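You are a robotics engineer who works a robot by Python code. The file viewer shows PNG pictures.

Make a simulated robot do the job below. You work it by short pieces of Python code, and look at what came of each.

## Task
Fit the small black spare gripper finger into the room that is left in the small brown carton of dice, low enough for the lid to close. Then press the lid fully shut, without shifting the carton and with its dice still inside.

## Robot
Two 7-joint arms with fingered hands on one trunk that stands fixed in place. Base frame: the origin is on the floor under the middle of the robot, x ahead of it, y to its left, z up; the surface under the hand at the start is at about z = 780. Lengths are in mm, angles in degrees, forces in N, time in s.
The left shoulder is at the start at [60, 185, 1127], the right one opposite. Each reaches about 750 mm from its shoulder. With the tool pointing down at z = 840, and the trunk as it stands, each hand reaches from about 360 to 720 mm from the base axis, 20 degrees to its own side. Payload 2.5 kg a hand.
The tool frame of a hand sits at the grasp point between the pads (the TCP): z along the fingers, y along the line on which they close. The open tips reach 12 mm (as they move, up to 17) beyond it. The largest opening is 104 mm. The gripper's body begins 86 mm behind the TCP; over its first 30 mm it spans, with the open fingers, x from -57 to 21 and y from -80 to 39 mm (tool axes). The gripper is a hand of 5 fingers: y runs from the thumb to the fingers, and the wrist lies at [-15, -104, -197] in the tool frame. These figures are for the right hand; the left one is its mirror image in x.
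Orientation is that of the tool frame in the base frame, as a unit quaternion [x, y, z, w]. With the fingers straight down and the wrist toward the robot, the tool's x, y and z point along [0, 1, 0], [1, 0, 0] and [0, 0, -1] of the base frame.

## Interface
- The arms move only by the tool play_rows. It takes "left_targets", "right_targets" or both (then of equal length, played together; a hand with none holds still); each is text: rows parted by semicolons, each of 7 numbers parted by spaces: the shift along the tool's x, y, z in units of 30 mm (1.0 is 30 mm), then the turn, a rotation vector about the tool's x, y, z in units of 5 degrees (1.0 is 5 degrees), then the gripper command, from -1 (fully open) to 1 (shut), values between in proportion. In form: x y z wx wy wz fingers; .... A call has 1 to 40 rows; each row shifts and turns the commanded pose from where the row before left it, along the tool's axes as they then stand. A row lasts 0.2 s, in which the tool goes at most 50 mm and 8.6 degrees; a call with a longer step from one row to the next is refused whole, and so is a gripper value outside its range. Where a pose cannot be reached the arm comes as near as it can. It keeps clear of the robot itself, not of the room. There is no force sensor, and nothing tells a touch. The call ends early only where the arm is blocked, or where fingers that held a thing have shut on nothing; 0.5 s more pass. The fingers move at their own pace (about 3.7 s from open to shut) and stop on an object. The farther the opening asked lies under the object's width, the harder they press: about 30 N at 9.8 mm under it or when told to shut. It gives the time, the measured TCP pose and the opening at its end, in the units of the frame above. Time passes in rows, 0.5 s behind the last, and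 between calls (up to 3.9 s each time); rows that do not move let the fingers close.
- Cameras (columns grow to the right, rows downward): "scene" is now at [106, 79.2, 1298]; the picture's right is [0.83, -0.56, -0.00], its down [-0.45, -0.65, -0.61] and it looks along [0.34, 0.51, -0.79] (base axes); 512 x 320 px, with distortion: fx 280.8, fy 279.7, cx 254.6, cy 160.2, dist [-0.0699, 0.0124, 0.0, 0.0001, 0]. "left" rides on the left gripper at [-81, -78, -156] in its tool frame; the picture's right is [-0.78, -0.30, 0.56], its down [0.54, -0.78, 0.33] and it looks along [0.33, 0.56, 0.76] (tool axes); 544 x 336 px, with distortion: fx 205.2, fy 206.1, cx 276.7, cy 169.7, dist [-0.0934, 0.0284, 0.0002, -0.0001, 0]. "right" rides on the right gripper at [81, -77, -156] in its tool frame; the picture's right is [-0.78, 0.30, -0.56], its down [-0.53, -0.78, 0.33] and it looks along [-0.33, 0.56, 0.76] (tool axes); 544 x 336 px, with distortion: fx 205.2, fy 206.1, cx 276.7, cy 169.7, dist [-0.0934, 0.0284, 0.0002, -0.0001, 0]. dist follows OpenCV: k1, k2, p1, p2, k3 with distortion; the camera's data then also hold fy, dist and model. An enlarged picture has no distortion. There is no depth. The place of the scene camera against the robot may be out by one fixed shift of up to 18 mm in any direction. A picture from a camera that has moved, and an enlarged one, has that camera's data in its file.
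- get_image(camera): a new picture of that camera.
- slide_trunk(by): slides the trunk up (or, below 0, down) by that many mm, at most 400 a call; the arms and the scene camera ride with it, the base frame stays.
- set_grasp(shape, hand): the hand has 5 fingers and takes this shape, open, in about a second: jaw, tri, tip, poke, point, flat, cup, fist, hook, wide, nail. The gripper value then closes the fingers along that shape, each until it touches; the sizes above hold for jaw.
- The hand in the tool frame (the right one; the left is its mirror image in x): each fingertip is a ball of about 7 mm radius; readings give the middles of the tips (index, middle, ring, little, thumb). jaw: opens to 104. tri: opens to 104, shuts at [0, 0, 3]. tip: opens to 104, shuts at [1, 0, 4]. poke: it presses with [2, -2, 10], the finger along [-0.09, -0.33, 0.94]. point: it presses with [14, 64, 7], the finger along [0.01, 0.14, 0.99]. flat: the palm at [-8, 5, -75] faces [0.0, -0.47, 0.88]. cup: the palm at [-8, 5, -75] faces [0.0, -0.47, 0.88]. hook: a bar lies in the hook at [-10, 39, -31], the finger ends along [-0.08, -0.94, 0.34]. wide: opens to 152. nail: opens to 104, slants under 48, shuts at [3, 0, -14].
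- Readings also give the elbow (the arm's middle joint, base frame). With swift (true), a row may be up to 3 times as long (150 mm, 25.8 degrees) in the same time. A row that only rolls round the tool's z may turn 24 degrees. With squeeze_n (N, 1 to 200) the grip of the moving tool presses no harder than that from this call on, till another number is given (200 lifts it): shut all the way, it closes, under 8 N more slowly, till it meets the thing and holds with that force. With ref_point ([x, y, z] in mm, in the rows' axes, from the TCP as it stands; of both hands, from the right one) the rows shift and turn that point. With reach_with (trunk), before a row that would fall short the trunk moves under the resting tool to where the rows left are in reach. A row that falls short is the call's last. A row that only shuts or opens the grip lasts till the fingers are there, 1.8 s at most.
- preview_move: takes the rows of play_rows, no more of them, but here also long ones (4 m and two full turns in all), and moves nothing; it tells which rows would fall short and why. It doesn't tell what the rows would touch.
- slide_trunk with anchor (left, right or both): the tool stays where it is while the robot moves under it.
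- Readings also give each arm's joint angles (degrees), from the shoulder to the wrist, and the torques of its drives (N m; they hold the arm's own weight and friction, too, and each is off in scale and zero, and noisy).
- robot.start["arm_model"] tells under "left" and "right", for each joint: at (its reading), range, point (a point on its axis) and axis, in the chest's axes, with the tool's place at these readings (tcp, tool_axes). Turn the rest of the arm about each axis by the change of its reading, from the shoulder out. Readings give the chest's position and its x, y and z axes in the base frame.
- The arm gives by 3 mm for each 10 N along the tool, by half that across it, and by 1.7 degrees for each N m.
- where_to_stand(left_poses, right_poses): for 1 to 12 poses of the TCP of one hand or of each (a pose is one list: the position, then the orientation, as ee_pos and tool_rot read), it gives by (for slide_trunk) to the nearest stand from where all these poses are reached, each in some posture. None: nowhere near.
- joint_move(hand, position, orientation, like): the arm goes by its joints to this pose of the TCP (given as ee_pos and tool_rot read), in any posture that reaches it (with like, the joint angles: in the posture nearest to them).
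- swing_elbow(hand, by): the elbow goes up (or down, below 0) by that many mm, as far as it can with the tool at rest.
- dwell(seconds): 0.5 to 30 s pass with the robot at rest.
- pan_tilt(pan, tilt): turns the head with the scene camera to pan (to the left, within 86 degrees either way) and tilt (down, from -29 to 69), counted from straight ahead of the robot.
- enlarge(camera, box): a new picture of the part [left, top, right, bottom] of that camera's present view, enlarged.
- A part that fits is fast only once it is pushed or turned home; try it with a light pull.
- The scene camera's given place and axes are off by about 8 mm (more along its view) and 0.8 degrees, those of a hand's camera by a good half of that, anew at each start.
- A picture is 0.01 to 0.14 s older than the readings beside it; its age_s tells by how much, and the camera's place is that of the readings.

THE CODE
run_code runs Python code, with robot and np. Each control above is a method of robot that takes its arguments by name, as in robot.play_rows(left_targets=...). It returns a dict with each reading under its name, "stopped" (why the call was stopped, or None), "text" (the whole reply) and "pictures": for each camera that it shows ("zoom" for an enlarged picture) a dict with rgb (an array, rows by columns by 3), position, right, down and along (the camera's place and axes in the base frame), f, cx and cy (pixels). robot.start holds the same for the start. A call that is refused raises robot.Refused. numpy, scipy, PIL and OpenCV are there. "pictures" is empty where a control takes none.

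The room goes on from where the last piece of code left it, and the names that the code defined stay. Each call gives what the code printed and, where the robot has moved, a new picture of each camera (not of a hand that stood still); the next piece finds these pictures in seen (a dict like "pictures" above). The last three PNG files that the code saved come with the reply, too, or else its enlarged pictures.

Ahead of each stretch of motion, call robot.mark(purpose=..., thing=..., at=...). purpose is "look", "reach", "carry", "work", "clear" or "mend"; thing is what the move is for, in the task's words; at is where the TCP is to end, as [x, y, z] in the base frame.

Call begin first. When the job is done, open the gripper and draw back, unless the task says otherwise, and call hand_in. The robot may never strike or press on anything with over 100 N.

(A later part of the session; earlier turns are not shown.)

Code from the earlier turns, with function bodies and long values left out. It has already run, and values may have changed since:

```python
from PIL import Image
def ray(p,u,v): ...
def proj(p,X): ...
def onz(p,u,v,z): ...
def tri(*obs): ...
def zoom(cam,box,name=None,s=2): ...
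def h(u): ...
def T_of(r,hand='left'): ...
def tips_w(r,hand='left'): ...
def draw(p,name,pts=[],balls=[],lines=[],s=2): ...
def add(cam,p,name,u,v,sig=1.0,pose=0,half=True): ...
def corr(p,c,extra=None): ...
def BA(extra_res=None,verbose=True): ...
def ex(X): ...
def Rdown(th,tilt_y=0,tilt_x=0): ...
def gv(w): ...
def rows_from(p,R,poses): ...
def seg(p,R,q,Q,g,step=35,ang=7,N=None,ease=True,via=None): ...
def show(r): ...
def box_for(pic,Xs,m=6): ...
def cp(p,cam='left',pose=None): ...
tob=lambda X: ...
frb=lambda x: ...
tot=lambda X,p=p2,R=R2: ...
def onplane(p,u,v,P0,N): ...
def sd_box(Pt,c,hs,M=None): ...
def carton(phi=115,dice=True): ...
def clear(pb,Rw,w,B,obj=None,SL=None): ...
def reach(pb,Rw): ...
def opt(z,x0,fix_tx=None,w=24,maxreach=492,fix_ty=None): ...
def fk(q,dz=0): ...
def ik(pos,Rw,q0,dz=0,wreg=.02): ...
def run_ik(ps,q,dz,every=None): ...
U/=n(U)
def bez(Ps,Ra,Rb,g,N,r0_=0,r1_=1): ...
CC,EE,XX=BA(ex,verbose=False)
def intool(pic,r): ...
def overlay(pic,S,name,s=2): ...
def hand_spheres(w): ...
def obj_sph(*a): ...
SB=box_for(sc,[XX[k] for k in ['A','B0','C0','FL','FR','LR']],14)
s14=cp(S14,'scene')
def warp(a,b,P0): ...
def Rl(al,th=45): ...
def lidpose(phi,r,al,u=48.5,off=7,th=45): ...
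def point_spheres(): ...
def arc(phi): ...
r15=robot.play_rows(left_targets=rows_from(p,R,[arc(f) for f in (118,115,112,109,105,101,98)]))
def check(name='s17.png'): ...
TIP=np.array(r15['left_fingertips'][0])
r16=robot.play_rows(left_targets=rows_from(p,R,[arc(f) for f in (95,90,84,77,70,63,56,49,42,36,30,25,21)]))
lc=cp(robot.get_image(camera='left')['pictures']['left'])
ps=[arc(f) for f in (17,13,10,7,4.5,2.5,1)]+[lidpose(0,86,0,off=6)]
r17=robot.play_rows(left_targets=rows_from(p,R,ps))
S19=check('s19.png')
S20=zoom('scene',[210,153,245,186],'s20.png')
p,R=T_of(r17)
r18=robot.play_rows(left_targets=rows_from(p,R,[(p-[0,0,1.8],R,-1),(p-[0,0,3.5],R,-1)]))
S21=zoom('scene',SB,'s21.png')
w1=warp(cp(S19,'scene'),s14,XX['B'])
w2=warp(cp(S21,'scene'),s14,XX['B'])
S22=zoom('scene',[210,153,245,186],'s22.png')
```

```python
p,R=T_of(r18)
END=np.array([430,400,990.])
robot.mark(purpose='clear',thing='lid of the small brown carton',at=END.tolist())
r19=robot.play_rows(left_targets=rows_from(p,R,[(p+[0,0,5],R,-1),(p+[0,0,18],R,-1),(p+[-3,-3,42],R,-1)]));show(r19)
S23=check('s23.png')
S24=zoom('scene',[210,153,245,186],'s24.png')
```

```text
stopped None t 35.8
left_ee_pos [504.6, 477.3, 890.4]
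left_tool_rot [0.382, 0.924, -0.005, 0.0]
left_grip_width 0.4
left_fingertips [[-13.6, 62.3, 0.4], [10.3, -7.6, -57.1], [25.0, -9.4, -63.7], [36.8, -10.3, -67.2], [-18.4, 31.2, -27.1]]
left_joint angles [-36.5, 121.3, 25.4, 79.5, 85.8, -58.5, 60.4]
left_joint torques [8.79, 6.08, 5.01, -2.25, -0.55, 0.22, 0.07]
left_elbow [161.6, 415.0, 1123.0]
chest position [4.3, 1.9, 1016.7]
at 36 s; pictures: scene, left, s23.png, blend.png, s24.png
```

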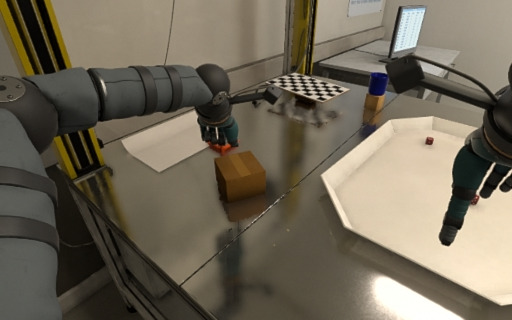

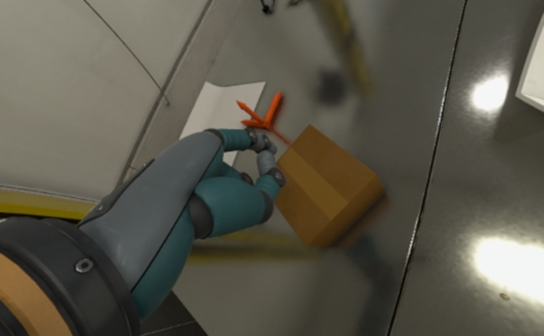

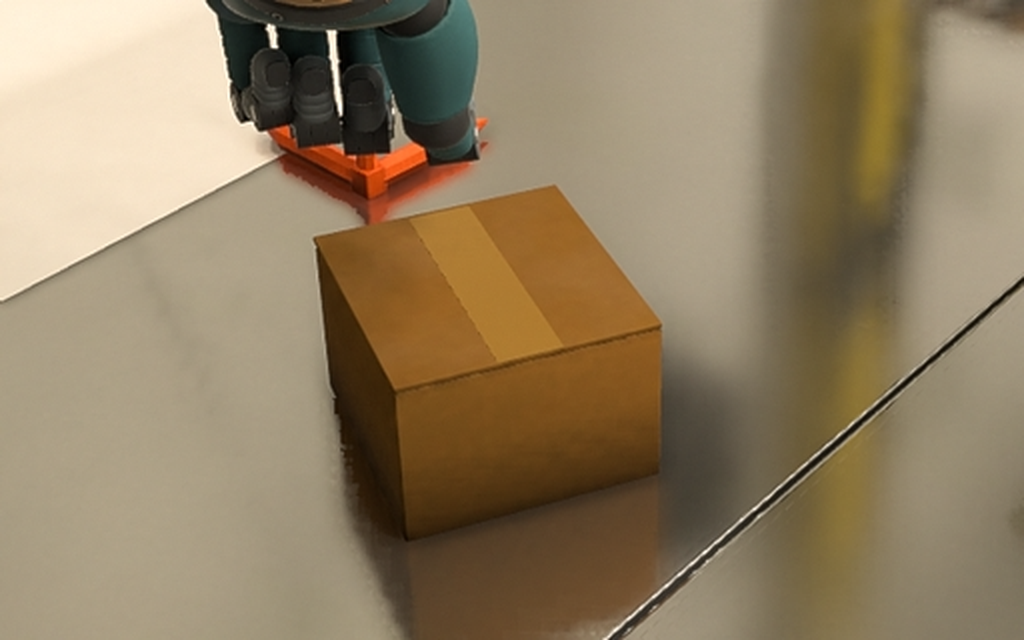

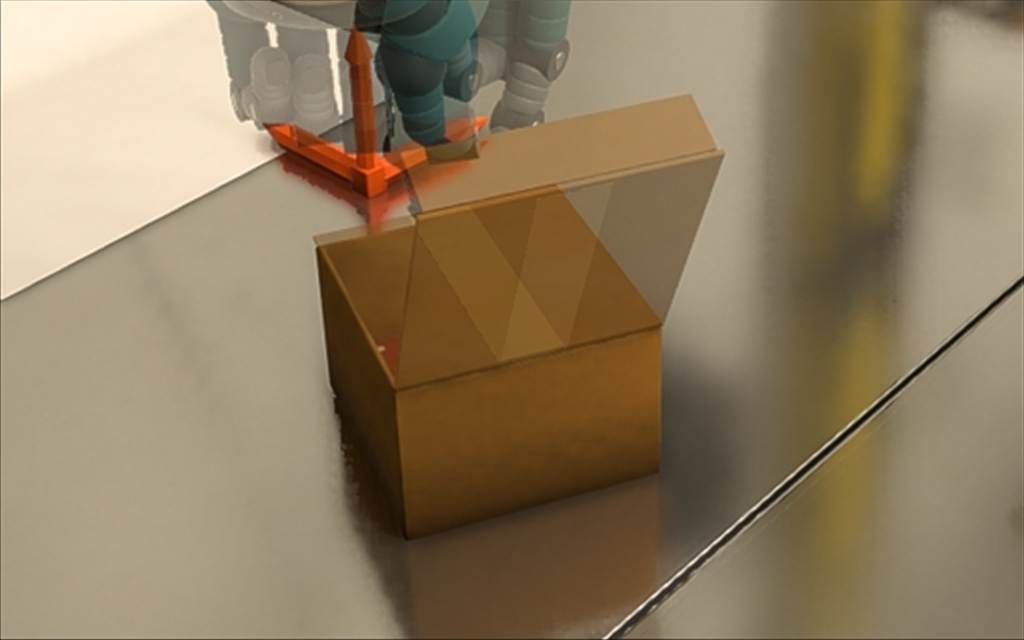

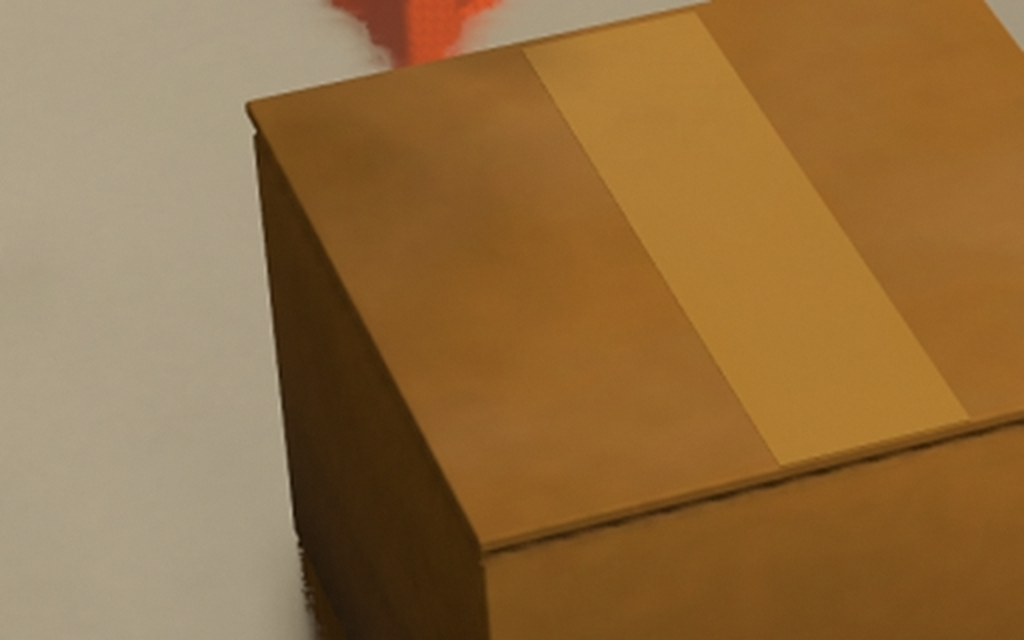

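```python
p,R=T_of(r19)
ps=seg(p,R,END,Rdown(30),-1,step=35)
tx=robot.preview_move(left_targets=rows_from(p,R,ps))['text'];assert tx.startswith('every row'),tx
r20=robot.play_rows(left_targets=rows_from(p,R,ps));show(r20)
s24=cp(S24,'scene')
q=[tob(onplane(s24,h(a),h(b),frb([3,0,0]),U)) for a,b in [(247,102),(480,545),(254,135),(481,556)]]
print(np.round(q,1),'lid',np.degrees(np.arctan2(*(q[0]-q[1])[[2,1]])),'rim',np.degrees(np.arctan2(*(q[2]-q[3])[[2,1]])))
S25=check('s25.png')
lc=cp(robot.get_image(camera='left')['pictures']['left'])
L18=zoom('left',box_for(lc,[XX[k] for k in ['A','B','C','D','B0','C0']],8))
draw(cp(L18),'l18.png',pts=[XX[k] for k in ['A','B','C','B0','C0']]+[frb([0.5,105,66]),frb([97.5,105,66])])
```

```text
stopped None t 37.4
left_ee_pos [429.7, 398.1, 992.2]
left_tool_rot [0.498, 0.867, 0.003, 0.002]
left_grip_width 0.4
left_fingertips [[-13.6, 62.3, 0.4], [10.3, -7.6, -57.1], [25.0, -9.4, -63.7], [36.8, -10.3, -67.2], [-18.4, 31.2, -27.1]]
left_joint angles [-5.8, 113.2, 25.1, 102.4, 87.8, -78.1, 51.9]
left_joint torques [5.11, 7.64, 5.67, -2.55, -0.46, 0.42, -0.01]
left_elbow [91.1, 429.2, 1126.9]
chest position [4.1, 2.0, 1016.3]
[[  3.  103.3  68.5]
 [  3.    3.2  66.2]
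 [  3.  101.1  64.6]
 [  3.    3.2  64.7]] lid 1.29246424270961 rim -0.005257606630071498
at 37 s; pictures: scene, left, s25.png, blend.png, l18.png
```

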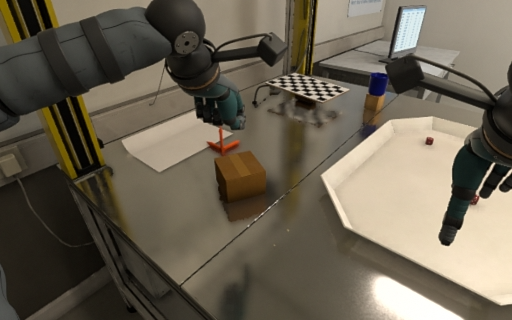

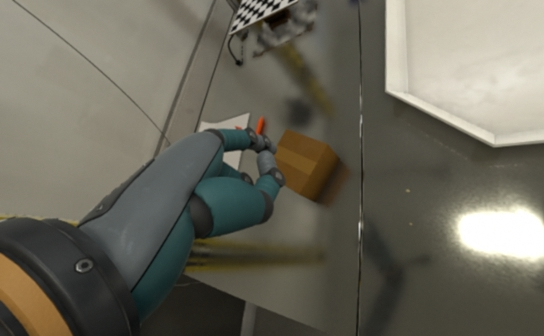

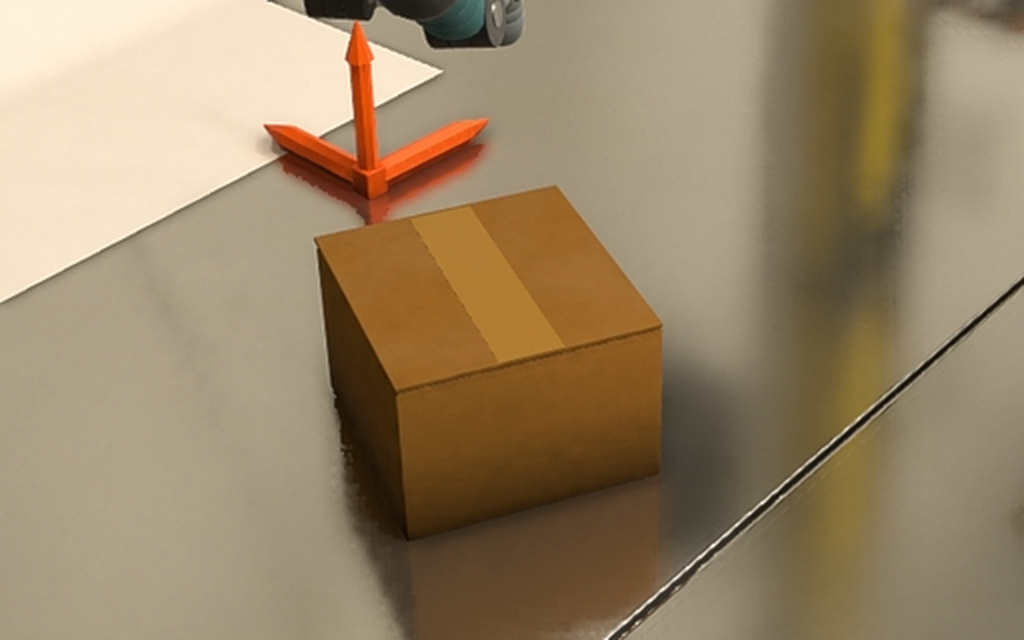

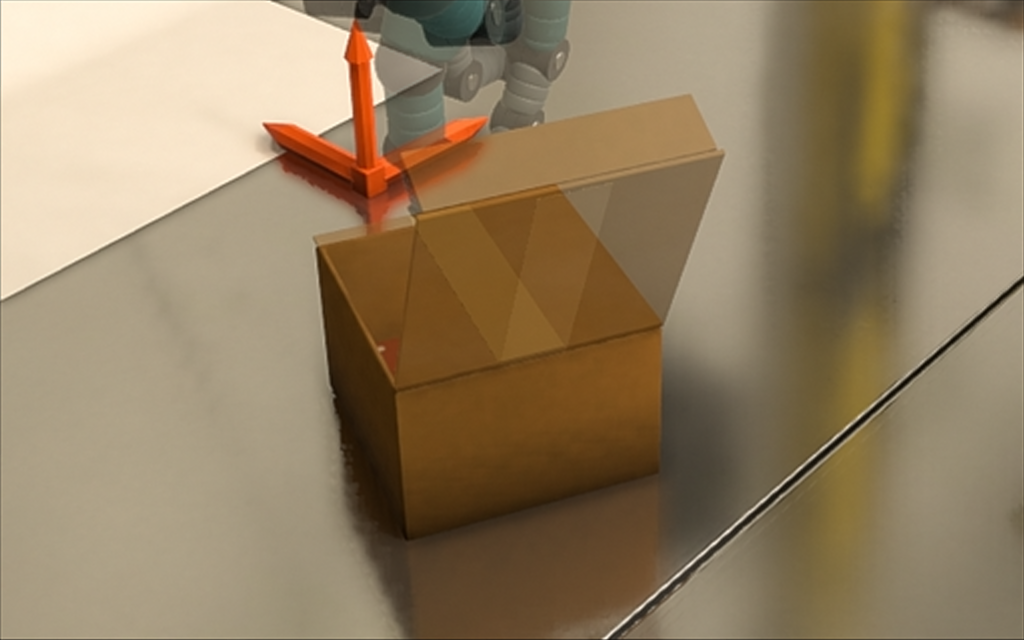

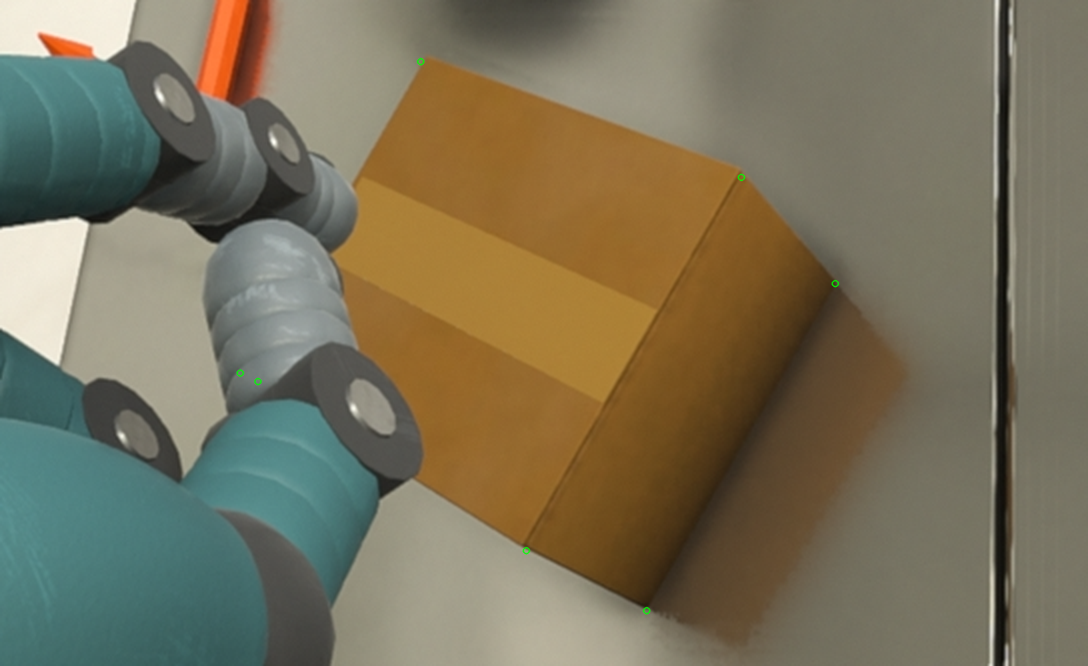

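```python
def bright(p,name,gam=.5,s=2):
    a=(255*(p['rgb']/255.)**gam).astype(np.uint8);Image.fromarray(a).resize((a.shape[1]*s,a.shape[0]*s),Image.LANCZOS).save(name)
S26=zoom('scene',[208,154,232,170]);bright(S26,'s26.png')
S27=zoom('scene',[214,170,238,186]);bright(S27,'s27.png')
ims=[(255*(P_['rgb'][40:300,110:260]/255.)**.5).astype(np.uint8) for P_ in (S20,S22,S24)]
a=np.concatenate(ims,1);Image.fromarray(a).resize((a.shape[1]*3,a.shape[0]*3),Image.LANCZOS).save('cmp.png')
```

```text
at 37 s; pictures: s26.png, s27.png, cmp.png
```

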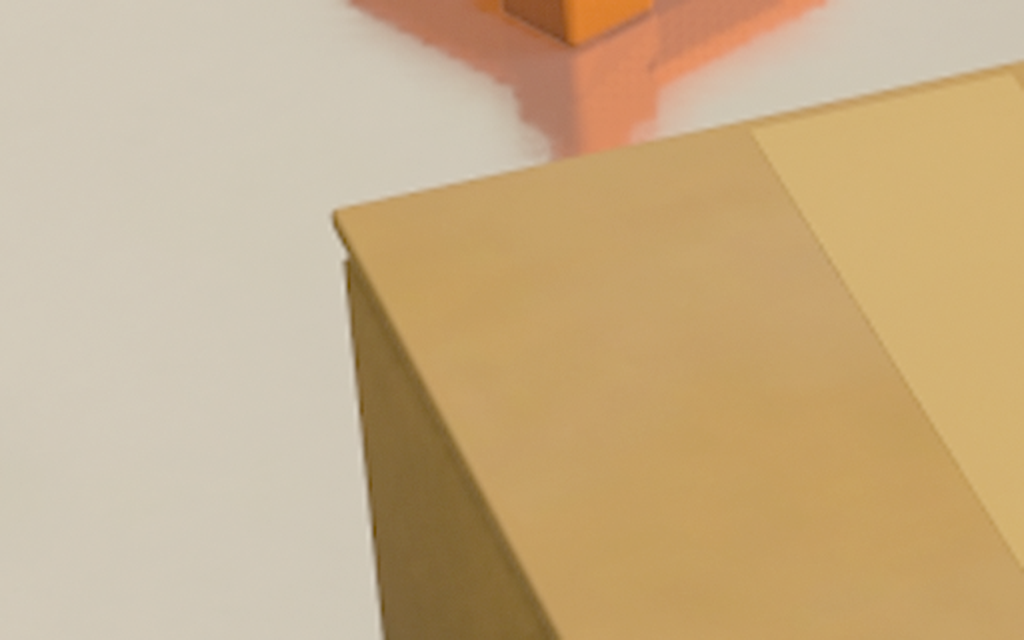

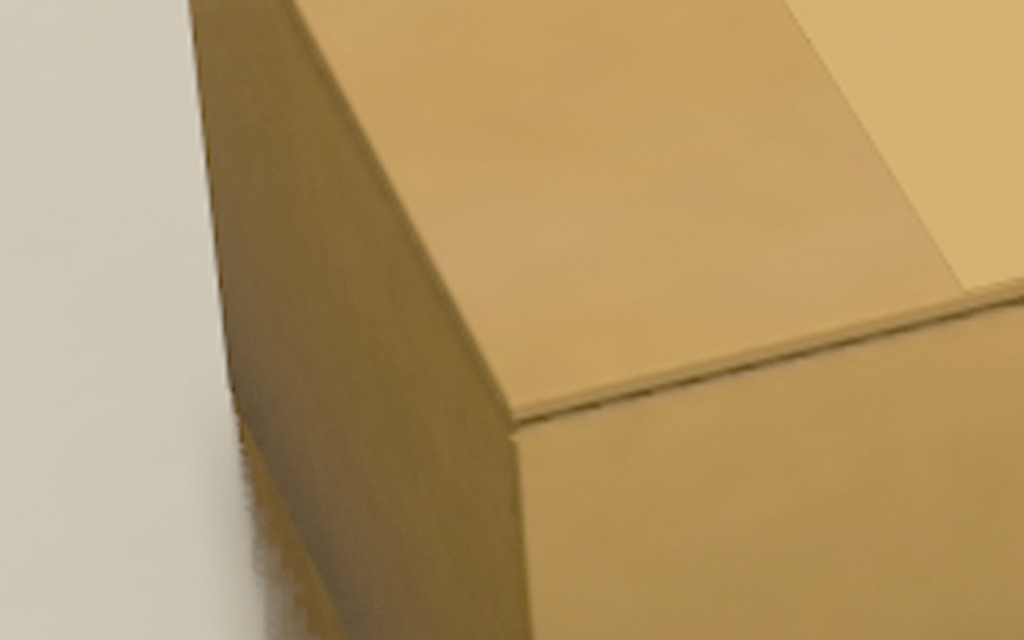

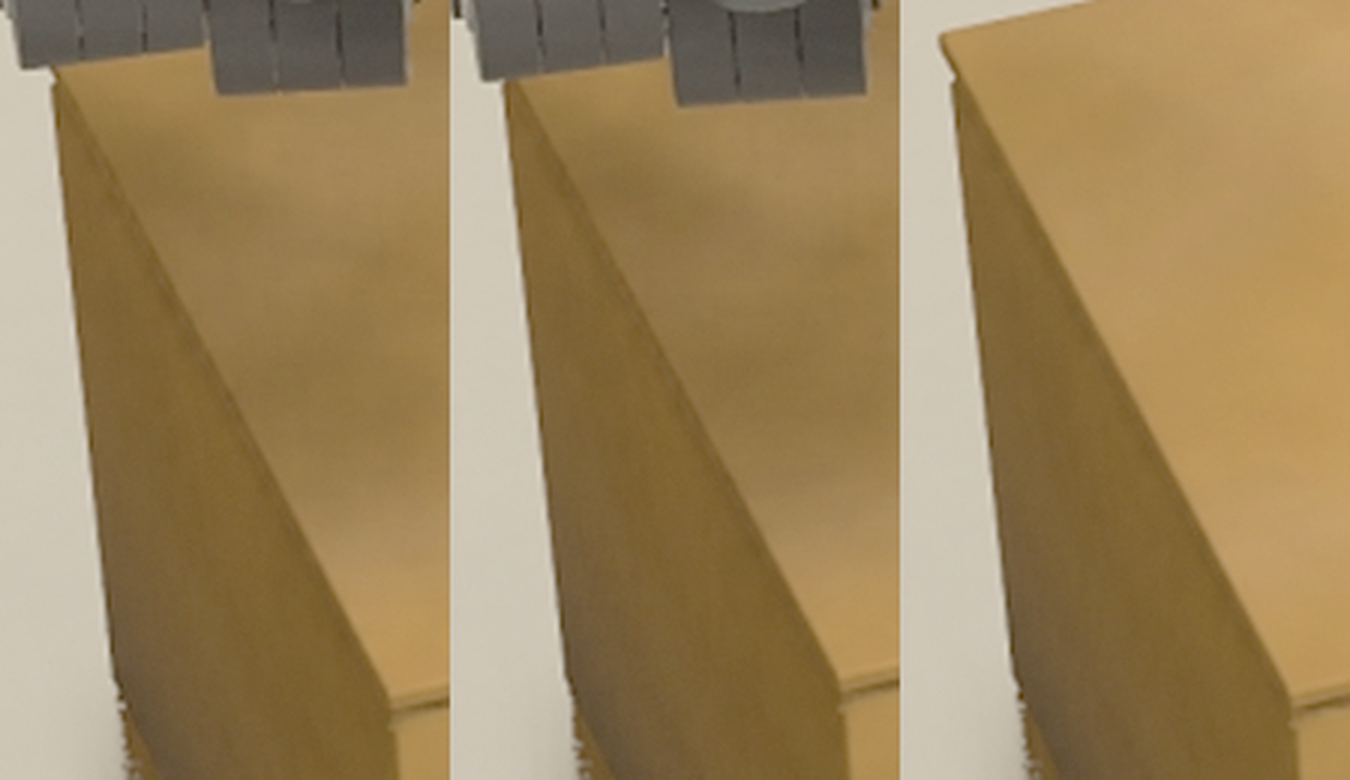

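```python
robot.mark(purpose='clear',thing='lid of the small brown carton',at=END.tolist())
r21=robot.set_grasp(shape='jaw',hand='left');show(r21)
S28=zoom('scene',SB,'s28.png')
```

```text
stopped None t 38.3
left_ee_pos [430.0, 398.4, 991.8]
left_tool_rot [0.498, 0.867, 0.001, 0.001]
left_grip_width 96.8
left_fingertips [[-5.9, 58.9, 3.0], [11.2, 55.3, 3.8], [27.5, 51.3, 1.3], [42.7, 49.4, -15.4], [-1.2, -57.2, 2.3]]
left_joint angles [-5.9, 113.2, 25.1, 102.3, 87.9, -78.1, 51.9]
left_joint torques [5.77, 7.31, 5.82, -2.38, -0.66, 0.42, 0.02]
left_elbow [91.1, 429.2, 1126.9]
chest position [4.3, 2.1, 1016.3]
at 39 s; pictures: scene, left, s28.png
```

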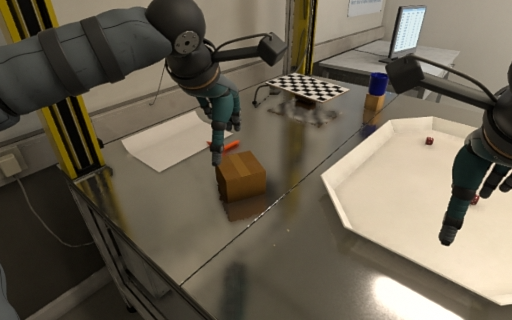

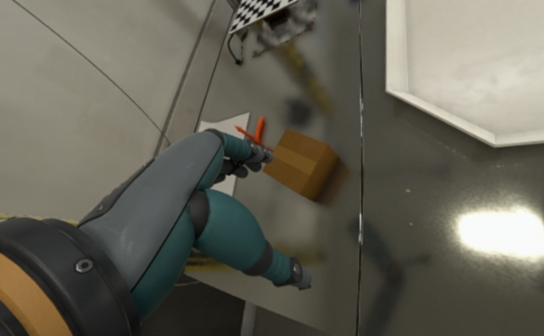

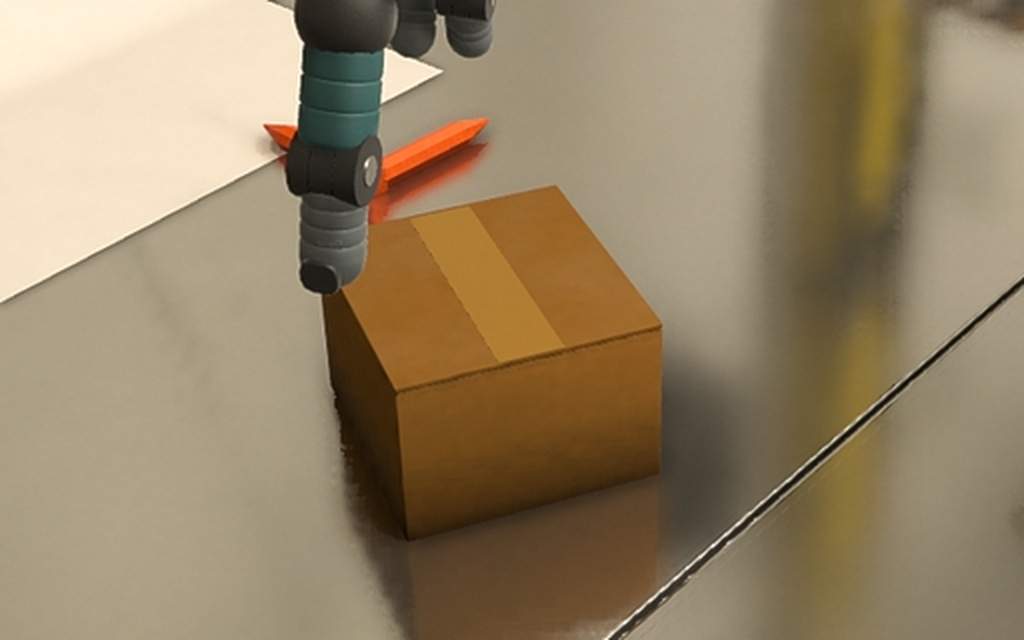

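Request:
hand_in()

```text
Handed in.
```

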